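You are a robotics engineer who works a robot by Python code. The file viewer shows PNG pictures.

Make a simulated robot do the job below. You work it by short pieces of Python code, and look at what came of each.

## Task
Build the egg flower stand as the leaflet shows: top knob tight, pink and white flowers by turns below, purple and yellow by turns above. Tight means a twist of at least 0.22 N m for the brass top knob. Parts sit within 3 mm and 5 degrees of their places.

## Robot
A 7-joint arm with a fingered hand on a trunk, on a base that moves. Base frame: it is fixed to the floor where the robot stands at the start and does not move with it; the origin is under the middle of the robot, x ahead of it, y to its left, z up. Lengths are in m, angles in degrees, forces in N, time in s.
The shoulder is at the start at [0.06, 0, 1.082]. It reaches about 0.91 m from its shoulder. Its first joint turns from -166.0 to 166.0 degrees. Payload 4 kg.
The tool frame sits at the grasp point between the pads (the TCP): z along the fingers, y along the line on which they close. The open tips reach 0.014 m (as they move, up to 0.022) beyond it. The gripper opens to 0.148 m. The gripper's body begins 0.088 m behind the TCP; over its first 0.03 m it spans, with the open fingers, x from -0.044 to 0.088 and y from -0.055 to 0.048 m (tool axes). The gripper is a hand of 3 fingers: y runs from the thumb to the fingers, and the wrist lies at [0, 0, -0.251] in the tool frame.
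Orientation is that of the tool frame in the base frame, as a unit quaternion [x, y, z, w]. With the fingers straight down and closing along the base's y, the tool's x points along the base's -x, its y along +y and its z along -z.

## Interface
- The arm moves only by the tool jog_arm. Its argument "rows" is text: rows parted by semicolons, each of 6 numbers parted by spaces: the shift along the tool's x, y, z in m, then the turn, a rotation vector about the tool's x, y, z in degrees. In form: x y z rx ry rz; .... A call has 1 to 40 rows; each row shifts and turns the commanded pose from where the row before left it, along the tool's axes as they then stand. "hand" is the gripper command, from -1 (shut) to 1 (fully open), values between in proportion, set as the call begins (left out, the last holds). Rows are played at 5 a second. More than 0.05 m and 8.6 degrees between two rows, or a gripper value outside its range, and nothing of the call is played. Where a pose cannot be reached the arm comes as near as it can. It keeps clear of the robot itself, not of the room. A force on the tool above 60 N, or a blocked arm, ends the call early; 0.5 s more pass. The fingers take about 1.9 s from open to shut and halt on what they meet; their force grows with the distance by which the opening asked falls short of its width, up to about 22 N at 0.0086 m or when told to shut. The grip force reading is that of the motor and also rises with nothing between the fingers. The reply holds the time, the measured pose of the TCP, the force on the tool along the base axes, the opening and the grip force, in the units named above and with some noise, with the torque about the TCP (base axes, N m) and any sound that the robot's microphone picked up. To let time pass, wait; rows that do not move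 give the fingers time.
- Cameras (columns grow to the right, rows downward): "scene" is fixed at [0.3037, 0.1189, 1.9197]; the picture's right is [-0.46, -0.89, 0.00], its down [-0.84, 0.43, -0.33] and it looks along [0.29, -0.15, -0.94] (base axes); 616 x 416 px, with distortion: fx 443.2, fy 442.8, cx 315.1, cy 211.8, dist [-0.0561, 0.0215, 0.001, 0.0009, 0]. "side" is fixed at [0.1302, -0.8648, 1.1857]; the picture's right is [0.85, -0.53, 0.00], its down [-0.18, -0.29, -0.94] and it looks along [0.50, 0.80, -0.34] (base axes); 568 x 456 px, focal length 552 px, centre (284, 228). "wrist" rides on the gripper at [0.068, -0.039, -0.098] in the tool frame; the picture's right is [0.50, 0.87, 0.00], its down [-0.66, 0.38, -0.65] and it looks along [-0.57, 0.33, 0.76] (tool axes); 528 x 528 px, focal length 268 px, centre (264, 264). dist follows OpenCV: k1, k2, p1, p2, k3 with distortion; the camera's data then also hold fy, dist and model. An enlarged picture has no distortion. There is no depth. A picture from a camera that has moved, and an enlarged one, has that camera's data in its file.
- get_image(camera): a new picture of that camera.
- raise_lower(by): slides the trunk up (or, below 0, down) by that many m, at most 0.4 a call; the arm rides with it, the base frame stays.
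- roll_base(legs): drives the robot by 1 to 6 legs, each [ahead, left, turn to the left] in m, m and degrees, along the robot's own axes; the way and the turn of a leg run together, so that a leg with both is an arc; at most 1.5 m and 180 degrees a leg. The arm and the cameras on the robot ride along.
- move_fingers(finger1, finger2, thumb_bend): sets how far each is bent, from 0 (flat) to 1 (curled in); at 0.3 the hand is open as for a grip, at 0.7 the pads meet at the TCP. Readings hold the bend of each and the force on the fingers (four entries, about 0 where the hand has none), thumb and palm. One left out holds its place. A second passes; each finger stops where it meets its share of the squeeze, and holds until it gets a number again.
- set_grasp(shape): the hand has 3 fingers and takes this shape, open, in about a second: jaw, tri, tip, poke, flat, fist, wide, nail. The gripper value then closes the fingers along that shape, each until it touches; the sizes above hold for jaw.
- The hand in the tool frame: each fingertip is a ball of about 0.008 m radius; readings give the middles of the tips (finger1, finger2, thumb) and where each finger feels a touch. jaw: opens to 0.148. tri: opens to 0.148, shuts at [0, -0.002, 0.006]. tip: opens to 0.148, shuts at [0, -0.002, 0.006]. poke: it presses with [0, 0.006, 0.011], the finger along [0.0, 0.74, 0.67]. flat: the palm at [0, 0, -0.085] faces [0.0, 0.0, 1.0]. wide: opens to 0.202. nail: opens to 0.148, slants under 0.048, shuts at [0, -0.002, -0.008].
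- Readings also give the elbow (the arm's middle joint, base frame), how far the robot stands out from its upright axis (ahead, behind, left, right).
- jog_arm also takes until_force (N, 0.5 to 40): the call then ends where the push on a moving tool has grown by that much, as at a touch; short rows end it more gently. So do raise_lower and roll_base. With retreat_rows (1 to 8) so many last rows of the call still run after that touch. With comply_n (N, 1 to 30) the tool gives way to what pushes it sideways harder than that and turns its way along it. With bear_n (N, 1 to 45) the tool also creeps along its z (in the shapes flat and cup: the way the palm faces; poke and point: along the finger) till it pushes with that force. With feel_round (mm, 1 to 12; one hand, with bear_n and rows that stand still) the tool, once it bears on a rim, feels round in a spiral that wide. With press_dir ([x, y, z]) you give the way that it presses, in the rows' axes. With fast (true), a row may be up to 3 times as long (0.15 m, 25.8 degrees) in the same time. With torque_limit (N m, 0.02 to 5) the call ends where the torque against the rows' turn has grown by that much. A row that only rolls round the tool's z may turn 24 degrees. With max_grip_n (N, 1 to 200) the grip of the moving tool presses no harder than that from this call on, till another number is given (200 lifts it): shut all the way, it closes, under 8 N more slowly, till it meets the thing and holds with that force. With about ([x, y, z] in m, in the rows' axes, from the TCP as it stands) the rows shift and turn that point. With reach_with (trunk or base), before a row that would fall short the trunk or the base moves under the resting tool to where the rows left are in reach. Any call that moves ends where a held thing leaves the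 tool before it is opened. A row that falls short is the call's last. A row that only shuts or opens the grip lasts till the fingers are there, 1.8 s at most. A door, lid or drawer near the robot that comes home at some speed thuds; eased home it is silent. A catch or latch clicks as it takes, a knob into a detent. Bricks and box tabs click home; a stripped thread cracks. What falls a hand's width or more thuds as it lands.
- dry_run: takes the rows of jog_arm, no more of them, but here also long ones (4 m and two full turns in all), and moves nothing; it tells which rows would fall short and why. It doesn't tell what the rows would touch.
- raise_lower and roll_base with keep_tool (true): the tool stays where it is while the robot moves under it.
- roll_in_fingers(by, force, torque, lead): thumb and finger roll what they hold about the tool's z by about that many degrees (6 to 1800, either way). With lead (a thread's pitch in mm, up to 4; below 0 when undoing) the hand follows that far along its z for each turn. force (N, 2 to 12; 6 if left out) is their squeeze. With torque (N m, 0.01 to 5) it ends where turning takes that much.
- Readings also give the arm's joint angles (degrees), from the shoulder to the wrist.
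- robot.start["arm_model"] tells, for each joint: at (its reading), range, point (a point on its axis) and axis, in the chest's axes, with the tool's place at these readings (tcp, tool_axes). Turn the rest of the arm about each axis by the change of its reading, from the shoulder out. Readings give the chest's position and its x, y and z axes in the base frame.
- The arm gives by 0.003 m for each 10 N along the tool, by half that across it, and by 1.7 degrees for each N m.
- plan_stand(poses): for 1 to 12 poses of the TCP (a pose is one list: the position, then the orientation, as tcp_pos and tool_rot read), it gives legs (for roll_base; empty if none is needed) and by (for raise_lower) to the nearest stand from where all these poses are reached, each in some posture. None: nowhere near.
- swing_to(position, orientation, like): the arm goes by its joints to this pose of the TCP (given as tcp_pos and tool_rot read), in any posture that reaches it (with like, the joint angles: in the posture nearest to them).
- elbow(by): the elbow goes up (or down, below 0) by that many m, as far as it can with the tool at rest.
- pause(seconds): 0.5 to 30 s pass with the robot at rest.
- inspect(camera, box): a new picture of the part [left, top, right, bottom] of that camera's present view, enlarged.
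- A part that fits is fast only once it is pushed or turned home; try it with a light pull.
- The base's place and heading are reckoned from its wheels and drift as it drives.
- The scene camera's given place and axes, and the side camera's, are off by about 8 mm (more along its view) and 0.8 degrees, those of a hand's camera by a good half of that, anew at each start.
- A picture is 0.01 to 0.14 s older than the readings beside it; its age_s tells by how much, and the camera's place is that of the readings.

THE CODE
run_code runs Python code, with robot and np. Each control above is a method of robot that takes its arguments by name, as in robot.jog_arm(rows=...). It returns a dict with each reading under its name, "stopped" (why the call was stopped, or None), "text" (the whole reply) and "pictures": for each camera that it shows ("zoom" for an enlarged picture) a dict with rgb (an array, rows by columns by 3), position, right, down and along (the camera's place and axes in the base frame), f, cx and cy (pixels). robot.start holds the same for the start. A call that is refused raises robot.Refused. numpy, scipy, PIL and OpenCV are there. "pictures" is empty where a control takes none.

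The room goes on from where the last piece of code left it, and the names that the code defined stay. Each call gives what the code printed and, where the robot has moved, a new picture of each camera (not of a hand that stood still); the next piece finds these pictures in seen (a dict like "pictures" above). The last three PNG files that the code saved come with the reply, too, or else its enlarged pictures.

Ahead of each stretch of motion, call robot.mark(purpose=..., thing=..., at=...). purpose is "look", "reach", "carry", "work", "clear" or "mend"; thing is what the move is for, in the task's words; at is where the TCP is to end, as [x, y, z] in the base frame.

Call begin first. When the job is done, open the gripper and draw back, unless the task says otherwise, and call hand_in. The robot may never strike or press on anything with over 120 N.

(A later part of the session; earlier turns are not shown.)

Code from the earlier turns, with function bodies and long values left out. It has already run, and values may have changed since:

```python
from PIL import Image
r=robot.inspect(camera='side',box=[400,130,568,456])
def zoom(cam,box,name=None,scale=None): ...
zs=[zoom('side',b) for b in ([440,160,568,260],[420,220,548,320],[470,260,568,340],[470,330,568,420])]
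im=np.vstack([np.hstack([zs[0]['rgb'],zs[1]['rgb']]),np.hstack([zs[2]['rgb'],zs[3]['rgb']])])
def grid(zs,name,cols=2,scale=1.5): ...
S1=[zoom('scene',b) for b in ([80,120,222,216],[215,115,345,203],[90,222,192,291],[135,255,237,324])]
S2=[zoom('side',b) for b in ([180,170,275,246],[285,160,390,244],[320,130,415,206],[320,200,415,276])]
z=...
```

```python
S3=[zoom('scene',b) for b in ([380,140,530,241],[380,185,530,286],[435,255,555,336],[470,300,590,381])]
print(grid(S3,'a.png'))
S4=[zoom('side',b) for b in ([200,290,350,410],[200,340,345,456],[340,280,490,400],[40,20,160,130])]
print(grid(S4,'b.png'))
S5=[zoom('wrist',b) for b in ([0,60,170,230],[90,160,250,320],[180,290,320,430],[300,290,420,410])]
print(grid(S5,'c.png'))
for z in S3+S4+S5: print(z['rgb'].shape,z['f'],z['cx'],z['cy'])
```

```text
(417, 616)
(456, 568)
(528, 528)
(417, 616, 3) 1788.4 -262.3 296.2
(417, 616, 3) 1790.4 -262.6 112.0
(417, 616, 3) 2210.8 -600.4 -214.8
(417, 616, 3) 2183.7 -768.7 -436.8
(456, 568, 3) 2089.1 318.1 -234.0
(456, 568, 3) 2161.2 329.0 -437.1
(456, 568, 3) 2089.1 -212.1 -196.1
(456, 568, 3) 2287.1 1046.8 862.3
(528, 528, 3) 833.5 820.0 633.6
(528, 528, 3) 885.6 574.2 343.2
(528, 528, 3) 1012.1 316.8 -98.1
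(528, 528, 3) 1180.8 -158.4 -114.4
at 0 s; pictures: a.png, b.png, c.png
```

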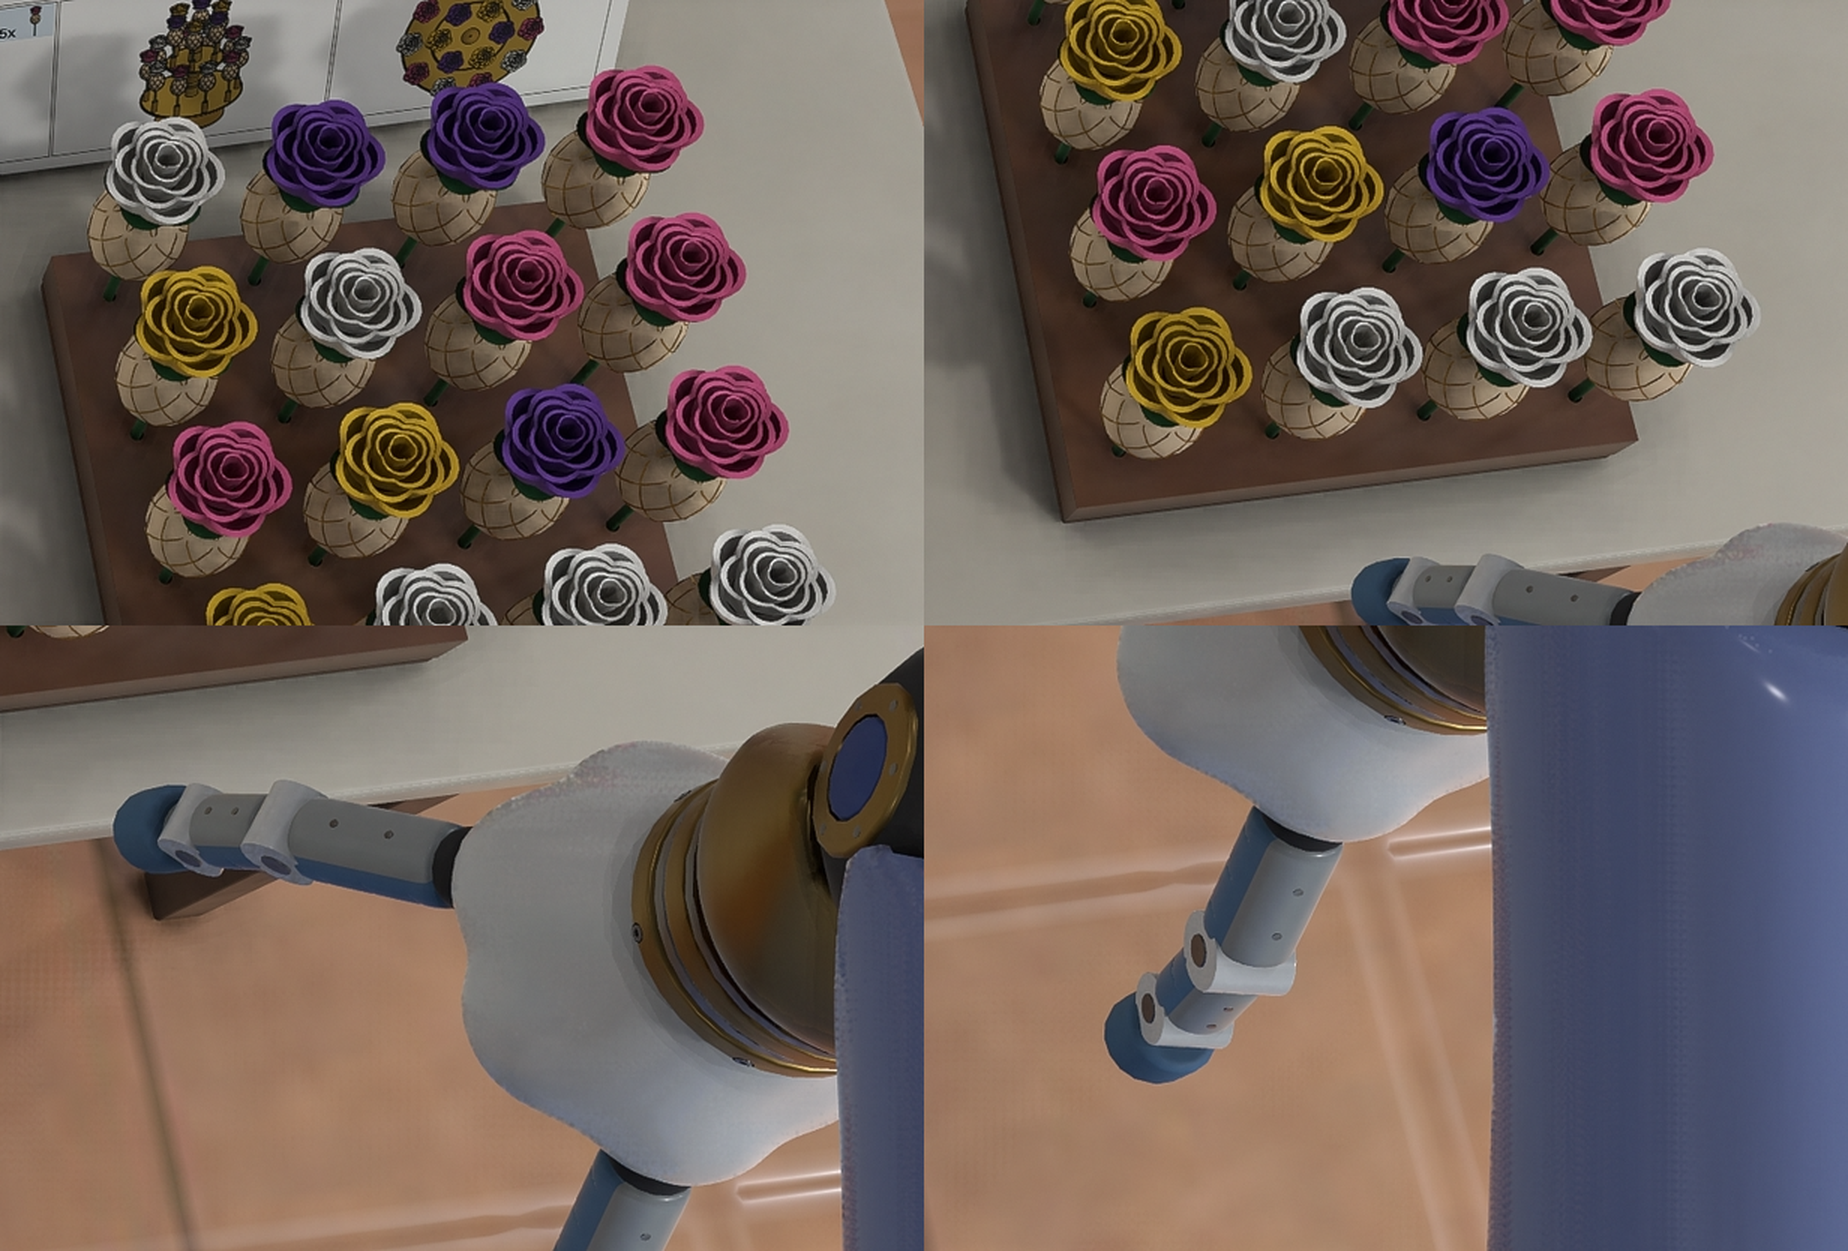

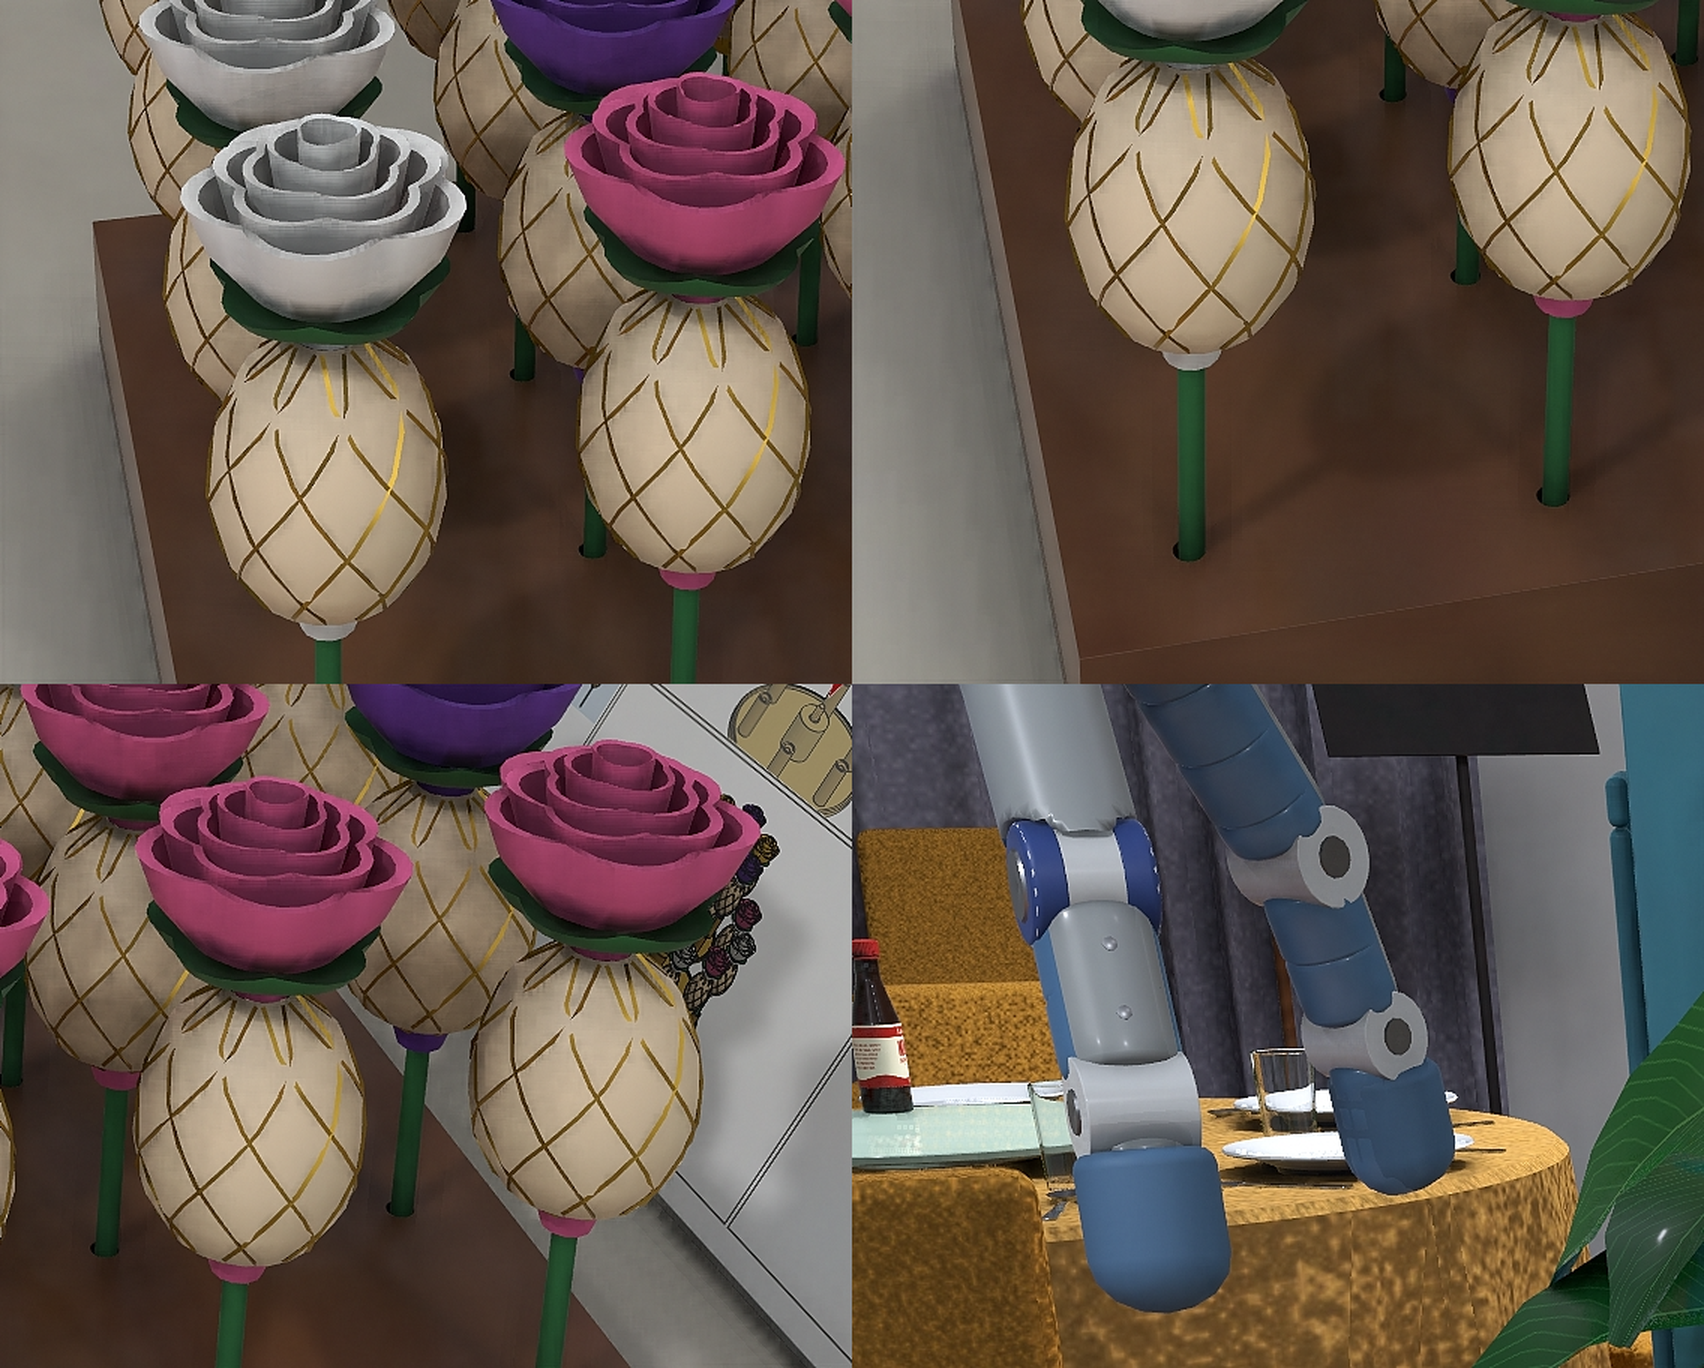

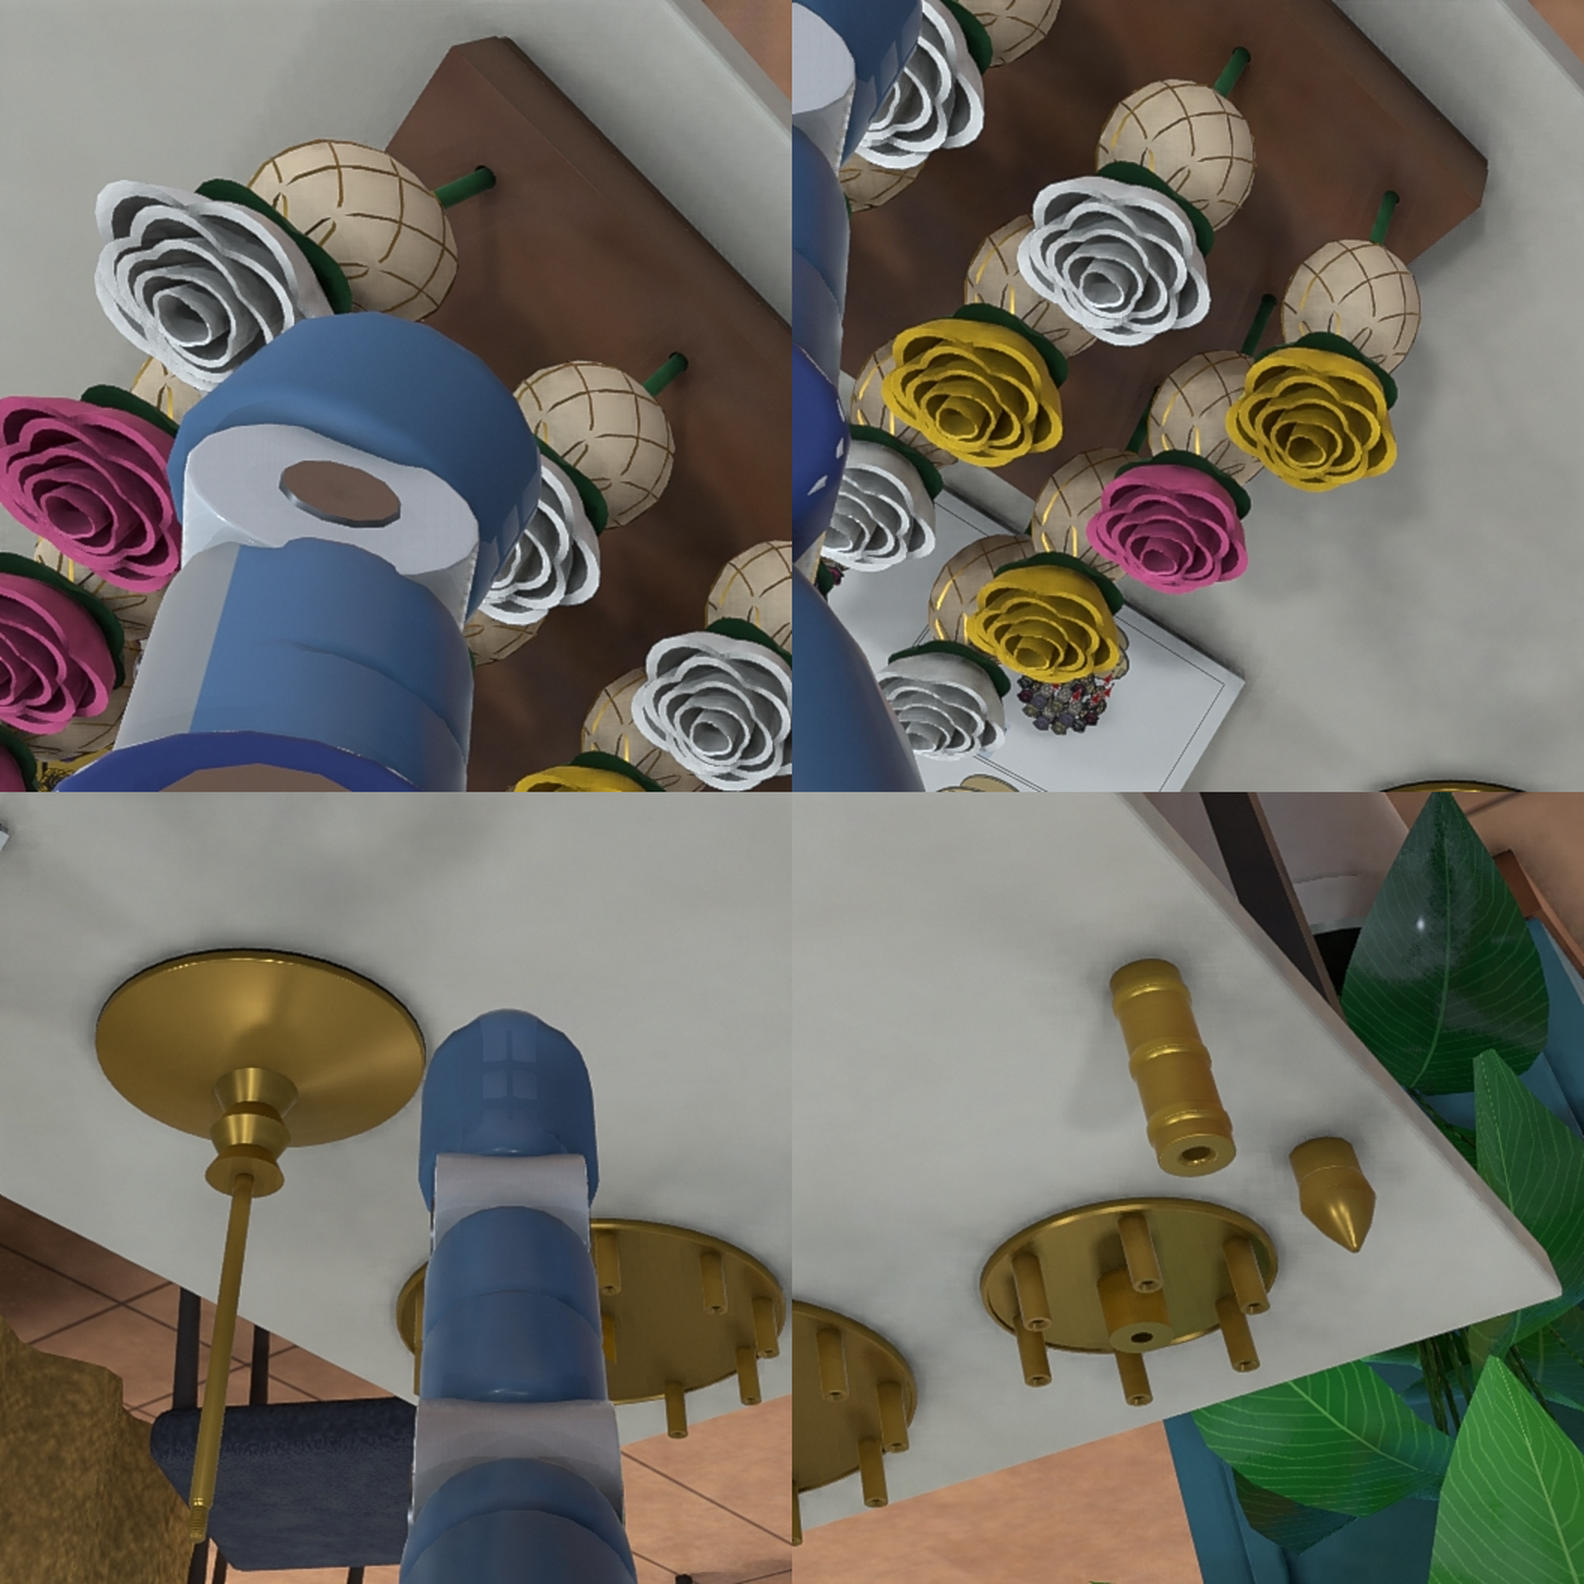

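```python
from scipy.spatial.transform import Rotation as Rot
from scipy.optimize import least_squares
np.set_printoptions(precision=4,suppress=True,linewidth=150)
def ray(z,u,v):
    d=z['right']*(u-z['cx'])/z['f']+z['down']*(v-z['cy'])/z['f']+z['along']
    return np.array(z['position']),d/np.linalg.norm(d)
def tile(zs,u,v,cols=2,scale=1.5):
    h,w=zs[0]['rgb'].shape[:2]
    u/=scale; v/=scale
    i=int(v//h)*cols+int(u//w)
    return zs[i],u%w,v%h
def tri(rays):
    A=np.zeros((3,3));b=np.zeros(3)
    for o,d in rays:
        M=np.eye(3)-np.outer(d,d);A+=M;b+=M@o
    p=np.linalg.solve(A,b)
    return p,[np.linalg.norm(np.cross(p-o,d)) for o,d in rays]
O={}
def add(name,cam,zs,u,v,**k): O.setdefault(name,[]).append((cam,)+tile(zs,u,v,**k))
add('rodtop','scene',S1,1258,97);add('rodtop','side',S2,436,735);add('rodtop','wrist',S5,197,1537)
add('rodsh','scene',S1,1302,310);add('rodsh','side',S2,1503,446);add('rodsh','wrist',S5,244,1175)
add('Lhub','scene',S1,420,286);add('Lhub','side',S2,1269,220)
add('Shub','scene',S1,399,912);add('Shub','side',S2,523,186);add('Shub','wrist',S5,1141,1337)
add('knob','scene',S1,1048,1014);add('knob','side',S2,101,203);add('knob','wrist',S5,1355,1248)
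add('spacer','scene',S1,1630,911);add('spacer','side',S2,137,256);add('spacer','wrist',S5,1197,1154)
for i,(a,b,c) in enumerate(zip([(394,718),(570,792),(570,984),(394,1107),(215,1030),(219,834)],[(722,160),(652,214),(446,230),(321,187),(403,134),(597,122)],[(1038,1381),(1036,1324),(1147,1285),(1255,1307),(1243,1366),(1136,1400)])):
    add(f'S{i}','scene',S1,*a);add(f'S{i}','side',S2,*b);add(f'S{i}','wrist',S5,*c)
Ls=[(364,70),(520,68),(639,147),(675,279),(614,420),(473,511),(308,514),(188,428),(158,287),(227,152)]
Ld=[(1562,170),(1617,225),(1537,279),(1340,306),(1113,294),(957,249),(931,192),(1028,145),(1206,122),(1405,131)]
for i,(a,b) in enumerate(zip(Ls,Ld)):
    add(f'L{i}','scene',S1,*a);add(f'L{i}','side',S2,*b)
# flowers F r c : r row from robot side, c column from left (scene picture)
add('F03','scene',S3,1703,297);add('F03','side',S4,330,130);add('F03','wrist',S5,187,318)
add('F13','scene',S3,1657,136);add('F13','side',S4,708,88)
add('F23','scene',S3,691,257);add('F23','side',S4,278,793)
add('F33','scene',S3,652,108);add('F33','side',S4,625,754)
add('F00','scene',S3,1193,355);add('F00','side',S2,476,623);add('F00','wrist',S5,1303,449)
add('F01','scene',S3,1362,337);add('F01','wrist',S5,1103,287)
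add('F10','scene',S3,1158,192);add('F10','wrist',S5,1157,560)
add('F20','scene',S3,199,311);add('F20','side',S2,1234,580);add('F20','wrist',S5,1030,659)
add('F30','scene',S3,170,161);add('F30','side',S2,1618,549)
add('F11','scene',S3,1325,173);add('F11','wrist',S5,958,419)
add('H03','scene',S3,1576,395);add('H03','side',S4,1190,551);add('H03','wrist',S5,484,178)
add('H02','scene',S3,1424,412);add('H02','wrist',S5,678,363)
add('H01','scene',S3,1272,431);add('H01','wrist',S5,1241,56)
add('H00','scene',S3,1118,450);add('H00','wrist',S5,1392,198)
add('H13','scene',S3,1538,248);add('H13','side',S4,1553,496)
for k,v in O.items():
    p,e=tri([ray(*o[1:]) for o in v]); print(k,p,np.array(e))
```

```text
rodtop [ 0.8511 -0.0187  0.9759] [0.0066 0.0083 0.0022]
rodsh [ 0.8534 -0.0174  0.8075] [0.0065 0.0091 0.003 ]
Lhub [1.0247 0.3046 0.7682] [0.0063 0.0063]
Shub [0.7822 0.4236 0.7675] [0.0045 0.0065 0.0026]
knob [0.647  0.4252 0.7836] [0.004  0.0064 0.0031]
spacer [0.5891 0.2606 0.8189] [0.0044 0.0064 0.0023]
S0 [0.8396 0.403  0.7715] [0.0048 0.0067 0.0025]
S1 [0.793  0.363  0.7716] [0.0053 0.0069 0.002 ]
S2 [0.7365 0.3845 0.771 ] [0.0048 0.0067 0.0026]
S3 [0.7248 0.4441 0.7716] [0.0045 0.0066 0.003 ]
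S4 [0.7718 0.4833 0.7717] [0.005  0.0063 0.0022]
S5 [0.8292 0.4625 0.7715] [0.0049 0.0061 0.0018]
L0 [1.1394 0.2885 0.7724] [0.007 0.007]
L1 [1.1072 0.2235 0.7729] [0.0074 0.0074]
L2 [1.0435 0.1894 0.7728] [0.0075 0.0075]
L3 [0.9727 0.2    0.7729] [0.0068 0.0068]
L4 [0.9208 0.2499 0.7726] [0.0067 0.0067]
L5 [0.9086 0.321  0.7721] [0.0063 0.0063]
L6 [0.9408 0.386  0.7716] [0.0062 0.0062]
L7 [1.0041 0.4196 0.7717] [0.0063 0.0063]
L8 [1.0756 0.4094 0.7725] [0.006 0.006]
L9 [1.1269 0.3592 0.7728] [0.0065 0.0065]
F03 [ 0.3614 -0.4314  0.9118] [0.0074 0.0087 0.0047]
F13 [ 0.4281 -0.4524  0.9122] [0.0086 0.0086]
F23 [ 0.4919 -0.4781  0.9124] [0.0096 0.0096]
F33 [ 0.5551 -0.5033  0.9137] [0.0105 0.0105]
F00 [ 0.4333 -0.2389  0.9129] [0.0062 0.0073 0.003 ]
F01 [ 0.4065 -0.3023  0.9083] [0.0036 0.0036]
F10 [ 0.4935 -0.2618  0.911 ] [0.0035 0.0035]
F20 [ 0.5618 -0.2866  0.9132] [0.0082 0.0089 0.0024]
F30 [ 0.6257 -0.3104  0.9148] [0.0095 0.0095]
F11 [ 0.4697 -0.3261  0.9094] [0.0037 0.0037]
H03 [ 0.3579 -0.4325  0.7653] [0.0064 0.008  0.0041]
H02 [ 0.3795 -0.3682  0.7601] [0.0028 0.0028]
H01 [ 0.4031 -0.3027  0.7612] [0.0025 0.0025]
H00 [ 0.4268 -0.237   0.762 ] [0.002 0.002]
H13 [ 0.4247 -0.4547  0.7656] [0.0076 0.0076]
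at 0 s; pictures: none, as the robot has not moved
```

```python
S6=[zoom('scene',b) for b in ([280,290,470,416],[60,270,250,398])]
print(grid(S6,'a.png'))
S7=[zoom('wrist',b) for b in ([200,0,528,328],[300,200,440,340])]
print(grid(S7,'b.png'))
S8=[zoom('side',b) for b in ([0,150,330,415],)]
print(grid(S8,'c.png',cols=1))
def qdown(yaw):  # tool z down; yaw = 0 -> tool y along base y
    return (Rot.from_euler('z',yaw,degrees=True)*Rot.from_quat([0,1,0,0])).as_quat()
def pose(p,q): return [float(x) for x in list(p)+list(q)]
for poses in ([pose([1.025,0.305,0.755],qdown(0)),pose([0.852,-0.018,1.02],qdown(0))],
              [pose([0.852+0.11,-0.018,1.0],qdown(0)),pose([0.852+0.06,-0.018,1.14],qdown(0)),pose([0.555,-0.5,0.87],qdown(0)),pose([0.36,-0.43,0.87],qdown(0))],
              [pose([1.025,0.305,0.755],qdown(0)),pose([0.852+0.11,-0.018,1.0],qdown(0)),pose([0.852+0.06,-0.018,1.14],qdown(0)),pose([0.555,-0.5,0.87],qdown(0)),pose([0.36,-0.43,0.87],qdown(0)),pose([0.647,0.425,0.755],qdown(0))]):
    r=robot.plan_stand(poses=poses); print(r['text'])
```

```text
(417, 616)
(528, 528)
(456, 568)
legs: [[0.525, 0.0, 0.0], [0.0, 0.0, -15.0]]
by: 0.0
legs: [[0.45, 0.0, 0.0]]
by: 0.0
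legs: [[0.525, 0.0, 0.0], [0.0, 0.0, -15.0]]
by: 0.0
at 0 s; pictures: scene, wrist, side, a.png, b.png, c.png
```

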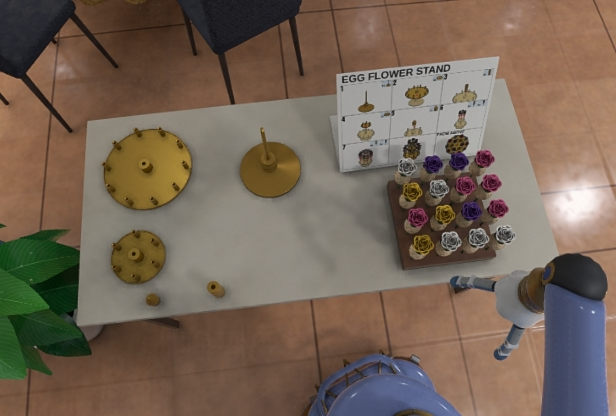

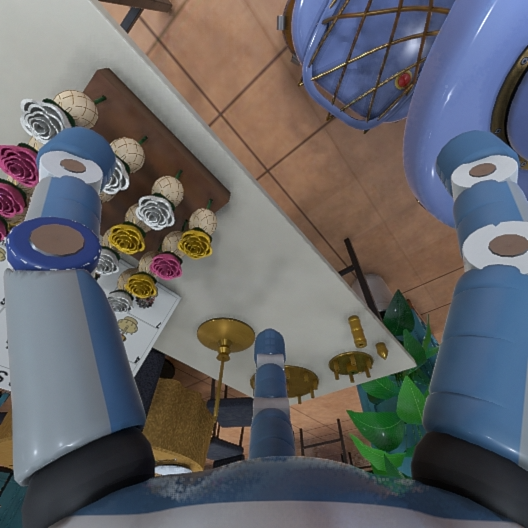

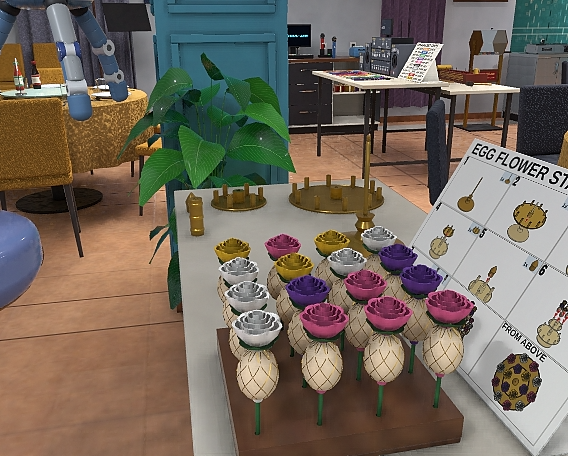

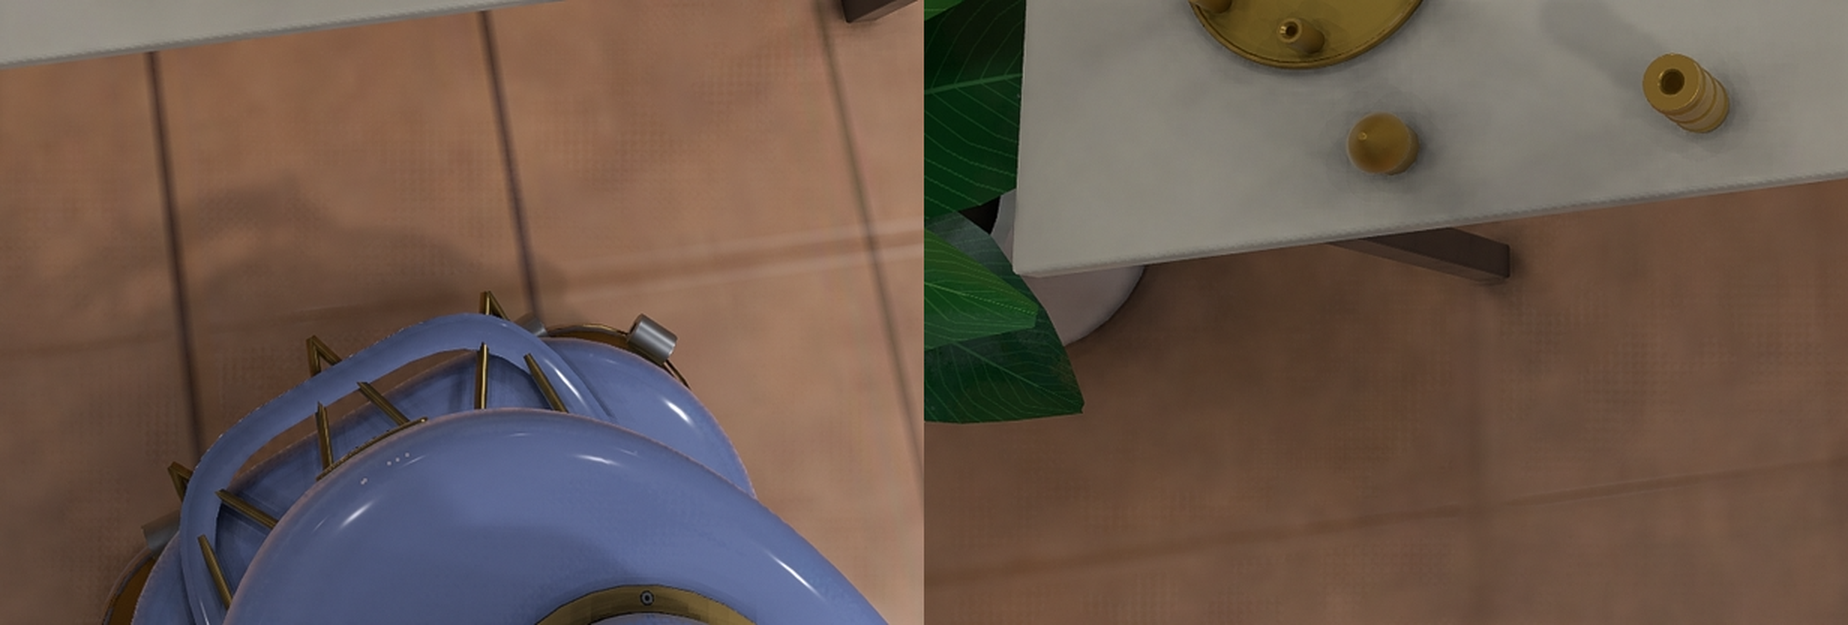

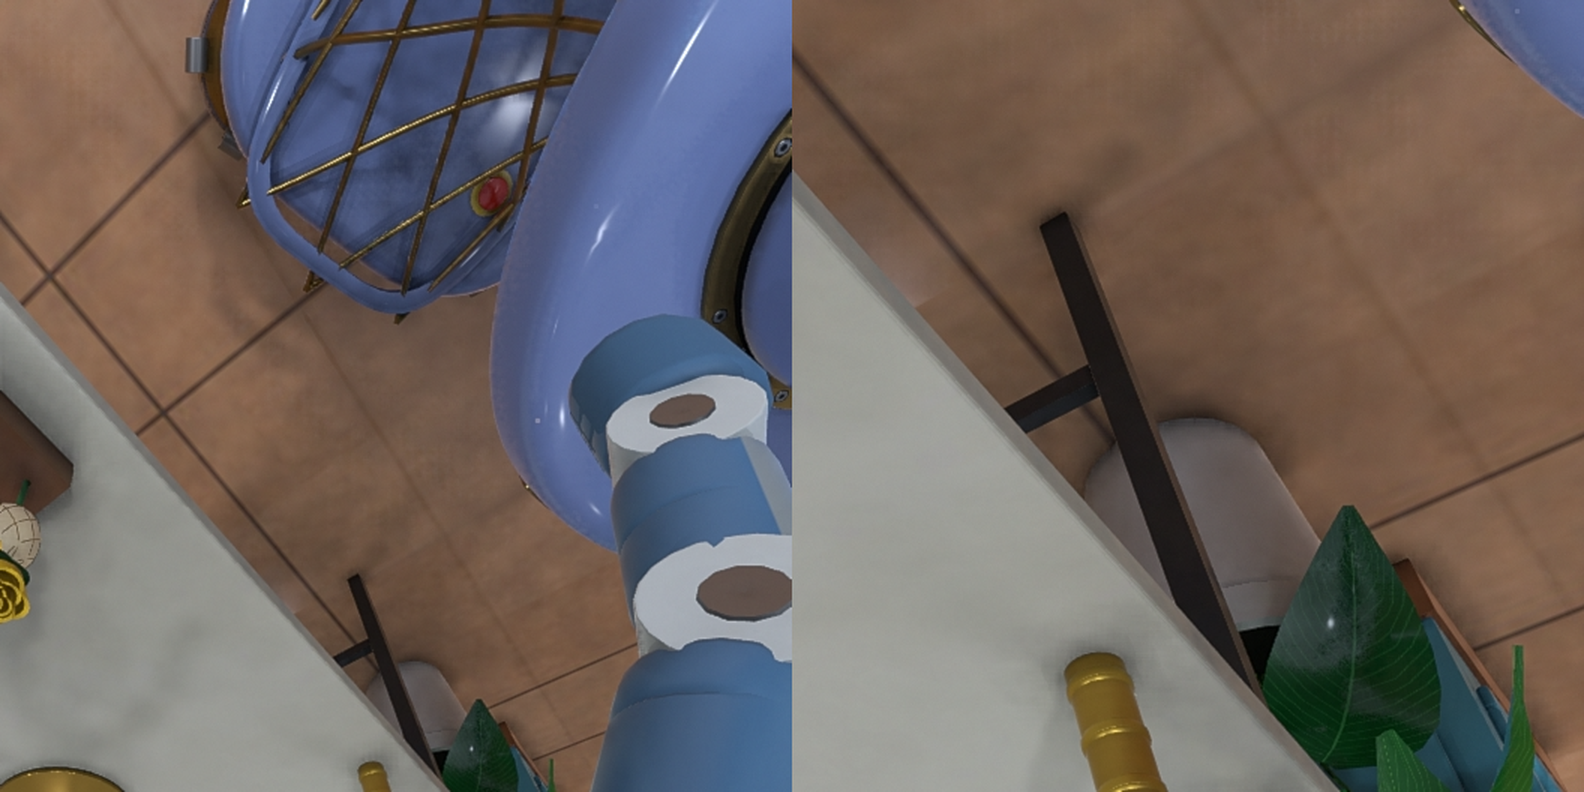

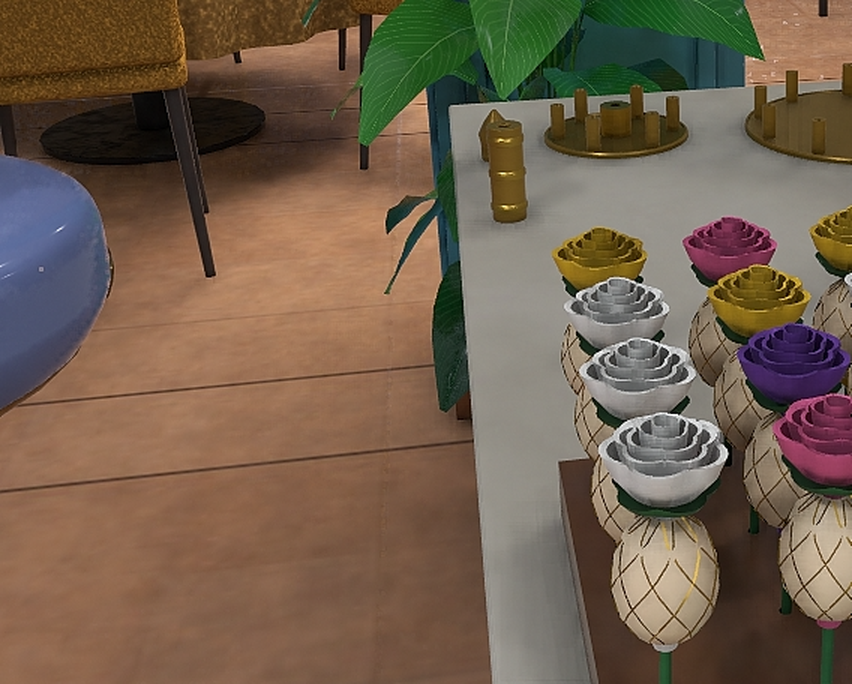

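```python
for i in range(3):
    r=robot.get_image(camera='wrist'); p=r['pictures']['wrist']; print(r.get('tcp_pos'),p['position'],p['right'],p['down'],p['along'], r['text'][:80])
def camR(z): 
    M=np.array([z['right'],z['down'],z['along']],float).T
    U,_,Vt=np.linalg.svd(M); return U@Vt
CAL={'scene':np.zeros(6),'side':np.zeros(6),'wrist':np.zeros(6)}
def campose(cam,z,cal=None):
    c=(cal or CAL)[cam]; R=camR(z)
    return np.array(z['position'])+R@c[:3], R@Rot.from_rotvec(c[3:]).as_matrix()
def proj(cam,z,P,cal=None):
    o,R=campose(cam,z,cal); q=(np.asarray(P)-o)@R
    return np.stack([z['cx']+z['f']*q[...,0]/q[...,2], z['cy']+z['f']*q[...,1]/q[...,2]],-1)
def cray(cam,z,u,v,cal=None):
    o,R=campose(cam,z,cal); d=R@np.array([(u-z['cx'])/z['f'],(v-z['cy'])/z['f'],1]); return o,d/np.linalg.norm(d)
def onz(cam,z,u,v,h):
    o,d=cray(cam,z,u,v); return o+d*(h-o[2])/d[2]
names=list(O)
P0={k:tri([ray(*o[1:]) for o in O[k]])[0] for k in names}
def unpack(x):
    cal={'scene':x[0:6],'side':x[6:12],'wrist':x[12:18]}
    return cal,{k:x[18+3*i:21+3*i] for i,k in enumerate(names)}
def res(x):
    cal,P=unpack(x); r=[]
    for k in names:
        for cam,z,u,v in O[k]:
            r+=list((proj(cam,z,P[k],cal)-[u,v])/(1.0 if k[0]!='H' else 2))
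    for c,s,a in (('scene',.008,.8),('side',.008,.8),('wrist',.0045,.45)):
        r+=list(cal[c][:3]/s*[1.4,1.4,0.8])+list(cal[c][3:]/np.radians(a)*1.4)
    zs=np.array([P[k][2] for k in names if k[0] in 'SL' and k[1].isdigit()]); r+=list((zs-zs.mean())/0.0002)
    zs=np.array([P[k][2] for k in names if k[0]=='F']); r+=list((zs-zs.mean())/0.0005)
    zs=np.array([P[k][2] for k in names if k[0]=='H']); r+=list((zs-zs.mean())/0.0005)
    r+=list((P['rodtop'][:2]-P['rodsh'][:2])/0.0002)
    return np.array(r)
x0=np.concatenate([np.zeros(18)]+[P0[k] for k in names])
s=least_squares(res,x0,x_scale=1e-3,loss='soft_l1'); cal,P=unpack(s.x); CAL.update(cal)
print('rms',np.sqrt(np.mean(s.fun**2)))
for c in cal: print(c,cal[c][:3]*1000,np.degrees(cal[c][3:]))
for k in names: print(k,P[k],[np.round(proj(c,z,P[k])-[u,v],1).tolist() for c,z,u,v in O[k]])
print('radii L',[round(np.linalg.norm((P[f'L{i}']-P['Lhub'])[:2]),4) for i in range(10)],'S',[round(np.linalg.norm((P[f'S{i}']-P['Shub'])[:2]),4) for i in range(6)])
```

```text
None [ 0.1763 -0.2722  1.2133] [-0.501   0.8654  0.0004] [0.654  0.3784 0.6551] [ 0.5668  0.3286 -0.7555] taken
None [ 0.1763 -0.2722  1.2133] [-0.501   0.8654  0.0004] [0.654  0.3784 0.6551] [ 0.5668  0.3286 -0.7555] taken
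None [ 0.1763 -0.2722  1.2133] [-0.501   0.8654  0.0004] [0.654  0.3784 0.6551] [ 0.5668  0.3286 -0.7555] taken
rms 0.43276910694853743
scene [-1.0357 -4.8413 -2.1514] [-0.0791  0.5297 -0.4149]
side [-6.8682  2.965   7.7242] [ 0.145  -0.2929  0.4261]
wrist [-0.6915 -0.0709 -1.9599] [-0.0286 -0.2182 -0.5201]
rodtop [ 0.8411 -0.022   0.9798] [[0.2, 1.0], [0.6, -0.0], [-0.1, 0.4]]
rodsh [ 0.8411 -0.022   0.8149] [[-0.1, 0.8], [0.2, 0.2], [0.6, 1.1]]
Lhub [1.0083 0.2971 0.7744] [[-0.0, 0.7], [0.4, -0.2]]
Shub [0.7691 0.4119 0.7748] [[0.0, 0.3], [0.2, 0.0], [-0.2, 0.2]]
knob [0.636  0.4131 0.7906] [[-0.0, 0.2], [-0.3, 0.2], [-0.8, 0.6]]
spacer [0.5795 0.2505 0.8255] [[-0.0, 0.3], [-0.1, 0.1], [-0.6, 0.3]]
S0 [0.8257 0.392  0.7786] [[-0.1, 0.3], [0.1, -0.1], [-0.3, -0.2]]
S1 [0.7799 0.3524 0.7787] [[-0.1, -0.6], [-0.2, 0.5], [0.5, -0.3]]
S2 [0.7239 0.373  0.7786] [[0.1, -0.3], [-0.5, -0.8], [-0.3, 0.0]]
S3 [0.7125 0.4319 0.7786] [[-0.2, -0.1], [-0.5, 0.1], [-0.7, -0.1]]
S4 [0.7586 0.4711 0.7786] [[0.0, -0.9], [-0.2, 0.2], [1.0, -0.3]]
S5 [0.815  0.4508 0.7786] [[0.2, -0.2], [0.3, -0.1], [1.2, -0.0]]
L0 [1.1215 0.2815 0.7786] [[0.3, -0.3], [-0.2, -0.7]]
L1 [1.0904 0.2174 0.7786] [[0.1, -0.3], [-0.2, -0.2]]
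L2 [1.0277 0.1835 0.7786] [[0.1, -0.3], [-0.2, -0.1]]
L3 [0.9578 0.1938 0.7787] [[-0.2, 0.7], [0.4, 0.2]]
L4 [0.9063 0.2428 0.7787] [[-0.2, 0.2], [0.2, 0.5]]
L5 [0.8938 0.3127 0.7786] [[-0.1, 0.1], [0.1, 0.3]]
L6 [0.925  0.3767 0.7786] [[0.1, -0.3], [-0.2, -0.1]]
L7 [0.9872 0.4101 0.7786] [[0.1, -0.4], [-0.3, -0.1]]
L8 [1.058  0.4006 0.7787] [[-0.1, 0.4], [0.3, 0.2]]
L9 [1.109  0.3514 0.7786] [[-0.1, 0.2], [0.1, 0.1]]
F03 [ 0.3569 -0.435   0.9192] [[-0.1, -0.1], [-0.4, 0.2], [-0.4, 0.6]]
F13 [ 0.4205 -0.4578  0.9192] [[0.1, -0.3], [-0.1, -0.0]]
F23 [ 0.484  -0.4819  0.9191] [[0.3, -0.5], [-0.2, -0.1]]
F33 [ 0.5472 -0.5055  0.9195] [[-0.1, -0.5], [-0.2, 0.3]]
F00 [ 0.4269 -0.2439  0.9196] [[-0.0, 0.9], [0.5, -0.0], [0.3, -0.5]]
F01 [ 0.4036 -0.307   0.9192] [[0.4, 0.0], [0.1, 0.2]]
F10 [ 0.4907 -0.267   0.9194] [[-0.2, -0.3], [0.1, -0.4]]
F20 [ 0.5544 -0.2899  0.9193] [[0.2, -0.4], [0.2, -0.4], [0.8, -2.1]]
F30 [ 0.6177 -0.314   0.9194] [[-0.0, -1.6], [-0.3, 0.3]]
F11 [ 0.4671 -0.3306  0.9191] [[0.3, 0.3], [-0.1, 0.5]]
H03 [ 0.3521 -0.4358  0.7775] [[-1.2, 0.7], [0.7, -1.1], [-0.2, -2.5]]
H02 [ 0.3763 -0.3716  0.7776] [[-1.3, 0.3], [-0.6, -0.4]]
H01 [ 0.3993 -0.3076  0.7776] [[-0.9, 0.2], [-0.4, -0.4]]
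H00 [ 0.4224 -0.2431  0.7776] [[-0.3, 0.5], [-0.5, 0.1]]
H13 [ 0.4154 -0.4593  0.7776] [[-0.1, 1.7], [0.5, -0.1]]
radii L [np.float64(0.1143), np.float64(0.1144), np.float64(0.1152), np.float64(0.115), np.float64(0.1156), np.float64(0.1156), np.float64(0.1152), np.float64(0.1149), np.float64(0.1148), np.float64(0.1144)] S [np.float64(0.0601), np.float64(0.0605), np.float64(0.0596), np.float64(0.06), np.float64(0.0601), np.float64(0.0602)]
at 0 s; pictures: none, as the robot has not moved
```

```python
def T(cam,zs,u,v,**k): return (cam,)+tile(zs,u,v,**k)
def tr(*obs):
    return tri([cray(*o) for o in obs])
def onplane(o,h): return onz(*o,h)
def onaxis(o,xy):
    p,d=cray(*o); s=np.dot(np.array(xy[:2])-p[:2],d[:2])/np.dot(d[:2],d[:2]); q=p+s*d
    return q[2], np.cross(np.append(d[:2]/np.linalg.norm(d[:2]),0),np.append(np.array(xy[:2])-q[:2],0))[2]
print('table corner',tr(T('scene',S6,1016,268),T('side',S8,449,104,cols=1),T('wrist',S5,1562,1292)))
print('block corner',tr(T('scene',S3,1064,493),T('side',S4,93,221),T('wrist',S5,1483,203)))
print('block corner2',tr(T('scene',S3,1638,440),T('side',S4,1079,660),T('wrist',S5,453,47)))
print('leg foot',onplane(T('scene',S6,1508,262),0),onplane(T('scene',S6,847,20),0))
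for n,(u,v) in dict(sp_l=(99,578),sp_r=(215,575),sp_tl=(77,258),sp_tr=(199,256),sp_ringl=(83,425),sp_ringr=(213,422)).items(): print(n,onaxis(T('side',S2,u,v),P['spacer']))
for n,(u,v) in dict(hl=(471,186),hr=(577,184),bl=(474,286),br=(580,284),pl=(276,297),pr=(778,275)).items(): print(n,onaxis(T('side',S2,u,v),P['Shub']))
for n,(u,v) in dict(hl=(1221,221),hr=(1317,221),bl=(1220,308),br=(1314,308),pl=(882,320),pr=(1658,318)).items(): print('L',n,onaxis(T('side',S2,u,v),P['Lhub']))
for n,(u,v) in dict(tip=(101,202),w=(47,290),n=(58,325),b=(60,372)).items(): print('knob',n,onaxis(T('side',S2,u,v),P['knob']))
for n,(u,v) in dict(top=(436,735),thr0=(435,793),l=(412,800),r=(456,800),tl=(418,745),tr=(453,745)).items(): print('rod',n,onaxis(T('side',S2,u,v),P['rodtop']))
for n,(u,v) in dict(top=(330,130),riml=(181,195),rimr=(467,205),b1l=(205,262),b1r=(445,255),b2l=(240,292),b2r=(412,292),sepl=(210,275),sepr=(450,268),neck=(328,345),eggl=(206,490),eggr=(447,485),eggb=(328,622),bead=(328,636)).items(): print('fl',n,onaxis(T('side',S4,u,v),P['F03']))
for n,(u,v) in dict(sl=(1179,380),sr=(1205,380),sl2=(1179,545),sr2=(1204,545),hl=(1173,551)).items(): print('stem',n,onaxis(T('side',S4,u,v),P['F03']))
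print('basket tip',tr(T('scene',S6,487,293),T('wrist',S7,238,206)), tr(T('scene',S6,310,338),T('wrist',S7,305,289)),tr(T('scene',S6,170,465),T('wrist',S7,398,322)))
print('roller',tr(T('scene',S6,653,338),T('wrist',S7,196,54)))
print('rim',tr(T('scene',S6,484,345),T('wrist',S7,269,191)),tr(T('scene',S6,219,494),T('wrist',S7,404,293)))
for u,v in [(0,68),(300,31),(560,0)]: print('edge',onplane(T('scene',S6,u,v),0.74))
for u,v in [(1020,272),(1840,178)]: print('edge',onplane(T('scene',S6,u,v),0.74))
for u,v in [(232,615),(270,525),(340,460),(420,420),(500,408),(600,420),(700,460),(800,540),(880,620)]: print('pod',onplane(T('scene',S6,u,v),0.86))
```

```text
table corner (array([0.6664, 0.6189, 0.7417]), [np.float64(0.0018730323267190001), np.float64(0.0008748826168388574), np.float64(0.0018206062090564434)])
block corner (array([ 0.4124, -0.2125,  0.7741]), [np.float64(0.004928207381970361), np.float64(0.0027624212807618063), np.float64(0.0029385078476325765)])
block corner2 (array([ 0.3229, -0.4491,  0.7773]), [np.float64(0.000489563879632258), np.float64(0.00048152038423974526), np.float64(0.0006455329267335735)])
leg foot [0.701  0.5418 0.    ] [ 0.2798 -0.5785  0.    ]
sp_l (np.float64(0.7412122578746506), np.float64(-0.014803839537117117))
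sp_r (np.float64(0.7399373973797968), np.float64(0.014314371909799025))
sp_tl (np.float64(0.8259169500376622), np.float64(-0.014657882530982554))
sp_tr (np.float64(0.8246598504856483), np.float64(0.015249559437225927))
sp_ringl (np.float64(0.7823033327141796), np.float64(-0.01608552373524972))
sp_ringr (np.float64(0.7809794202021242), np.float64(0.016180235824282786))
hl (np.float64(0.7753271959901828), np.float64(-0.01544854722725103))
hr (np.float64(0.7748799364824852), np.float64(0.015920756187703677))
bl (np.float64(0.7443308606294282), np.float64(-0.015807301583586512))
br (np.float64(0.7438207171641247), np.float64(0.015786726114518458))
pl (np.float64(0.744169446358168), np.float64(-0.07453834438921755))
pr (np.float64(0.7456754744946175), np.float64(0.07504353101062954))
L hl (np.float64(0.7737672900032964), np.float64(-0.01617400605024734))
L hr (np.float64(0.7743424330188586), np.float64(0.015753203737520927))
L bl (np.float64(0.7434250165871716), np.float64(-0.015907008329034595))
L br (np.float64(0.744055587438221), np.float64(0.015570672793838485))
L pl (np.float64(0.740367571407934), np.float64(-0.12969718867988383))
L pr (np.float64(0.7462975333047812), np.float64(0.12933007949554434))
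knob tip (np.float64(0.7909510138937038), np.float64(0.00014017330990474304))
knob w (np.float64(0.7660458321048667), np.float64(-0.016639241382312334))
knob n (np.float64(0.7554613261787969), np.float64(-0.014276674168895453))
knob b (np.float64(0.7414142278157463), np.float64(-0.014668949296018837))
rod top (np.float64(0.9797856830316428), np.float64(-0.00020977471738994948))
rod thr0 (np.float64(0.9669538933087392), np.float64(0.00012360137791256643))
rod l (np.float64(0.9652976583040658), np.float64(-0.004834263679410904))
rod r (np.float64(0.9654990468752529), np.float64(0.004771950261172279))
rod tl (np.float64(0.9775084707784085), np.float64(-0.004032106543014922))
rod tr (np.float64(0.9776546919836286), np.float64(0.003580619461166652))
fl top (np.float64(0.9192968437235747), np.float64(0.00011696601873247718))
fl riml (np.float64(0.9084920002958723), np.float64(-0.02585549705885418))
fl rimr (np.float64(0.9043211375412348), np.float64(0.02352468862041826))
fl b1l (np.float64(0.8949077811756267), np.float64(-0.022246700172066817))
fl b1r (np.float64(0.8943531604956501), np.float64(0.019584006204785807))
fl b2l (np.float64(0.8883668556562863), np.float64(-0.01639050543253823))
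fl b2r (np.float64(0.8869351640517097), np.float64(0.013702006981615316))
fl sepl (np.float64(0.892239985880205), np.float64(-0.0214791811501841))
fl sepr (np.float64(0.8917569552750528), np.float64(0.02042698034176909))
fl neck (np.float64(0.8766091972486009), np.float64(-0.0012913615279052139))
fl eggl (np.float64(0.8483827182498049), np.float64(-0.023848345580872832))
fl eggr (np.float64(0.8470403877275665), np.float64(0.01936434439480505))
fl eggb (np.float64(0.8180941137491159), np.float64(-0.002750990862870819))
fl bead (np.float64(0.8150252534081588), np.float64(-0.002827547018148406))
stem sl (np.float64(0.8120660208326), np.float64(-0.0050646708482214725))
stem sr (np.float64(0.8117798679599558), np.float64(-0.0004613067653659955))
stem sl2 (np.float64(0.7761926730330451), np.float64(-0.006005546465134872))
stem sr2 (np.float64(0.7758725554070203), np.float64(-0.001486274439664107))
stem hl (np.float64(0.7749475742057094), np.float64(-0.007125034940606215))
basket tip (array([ 0.2339, -0.1308,  0.2641]), [np.float64(0.0013603491801818645), np.float64(0.0013603491801818166)]) (array([0.2658, 0.0015, 0.2546]), [np.float64(0.001498552575425316), np.float64(0.0014985525754253012)]) (array([0.234 , 0.1346, 0.2611]), [np.float64(0.002612542793162827), np.float64(0.002612542793162807)])
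roller (array([ 0.1393, -0.2477,  0.1532]), [np.float64(0.0016096872974088957), np.float64(0.001609687297408921)])
rim (array([ 0.2029, -0.109 ,  0.2736]), [np.float64(0.002112860925822293), np.float64(0.0021128609258222633)]) (array([0.2021, 0.1116, 0.2719]), [np.float64(0.0014986141985910825), np.float64(0.0014986141985910903)])
edge [0.4804 0.12   0.74  ]
edge [ 0.4233 -0.0365  0.74  ]
edge [ 0.3727 -0.1737  0.74  ]
edge [0.6657 0.6178 0.74  ]
edge [0.5084 0.1978 0.74  ]
pod [0.1925 0.1321 0.86  ]
pod [0.2181 0.0989 0.86  ]
pod [0.2279 0.0566 0.86  ]
pod [0.2261 0.0148 0.86  ]
pod [ 0.2136 -0.0214  0.86  ]
pod [ 0.1875 -0.0606  0.86  ]
pod [ 0.1511 -0.0933  0.86  ]
pod [ 0.1006 -0.1164  0.86  ]
pod [ 0.0553 -0.1308  0.86  ]
at 0 s; pictures: none, as the robot has not moved
```

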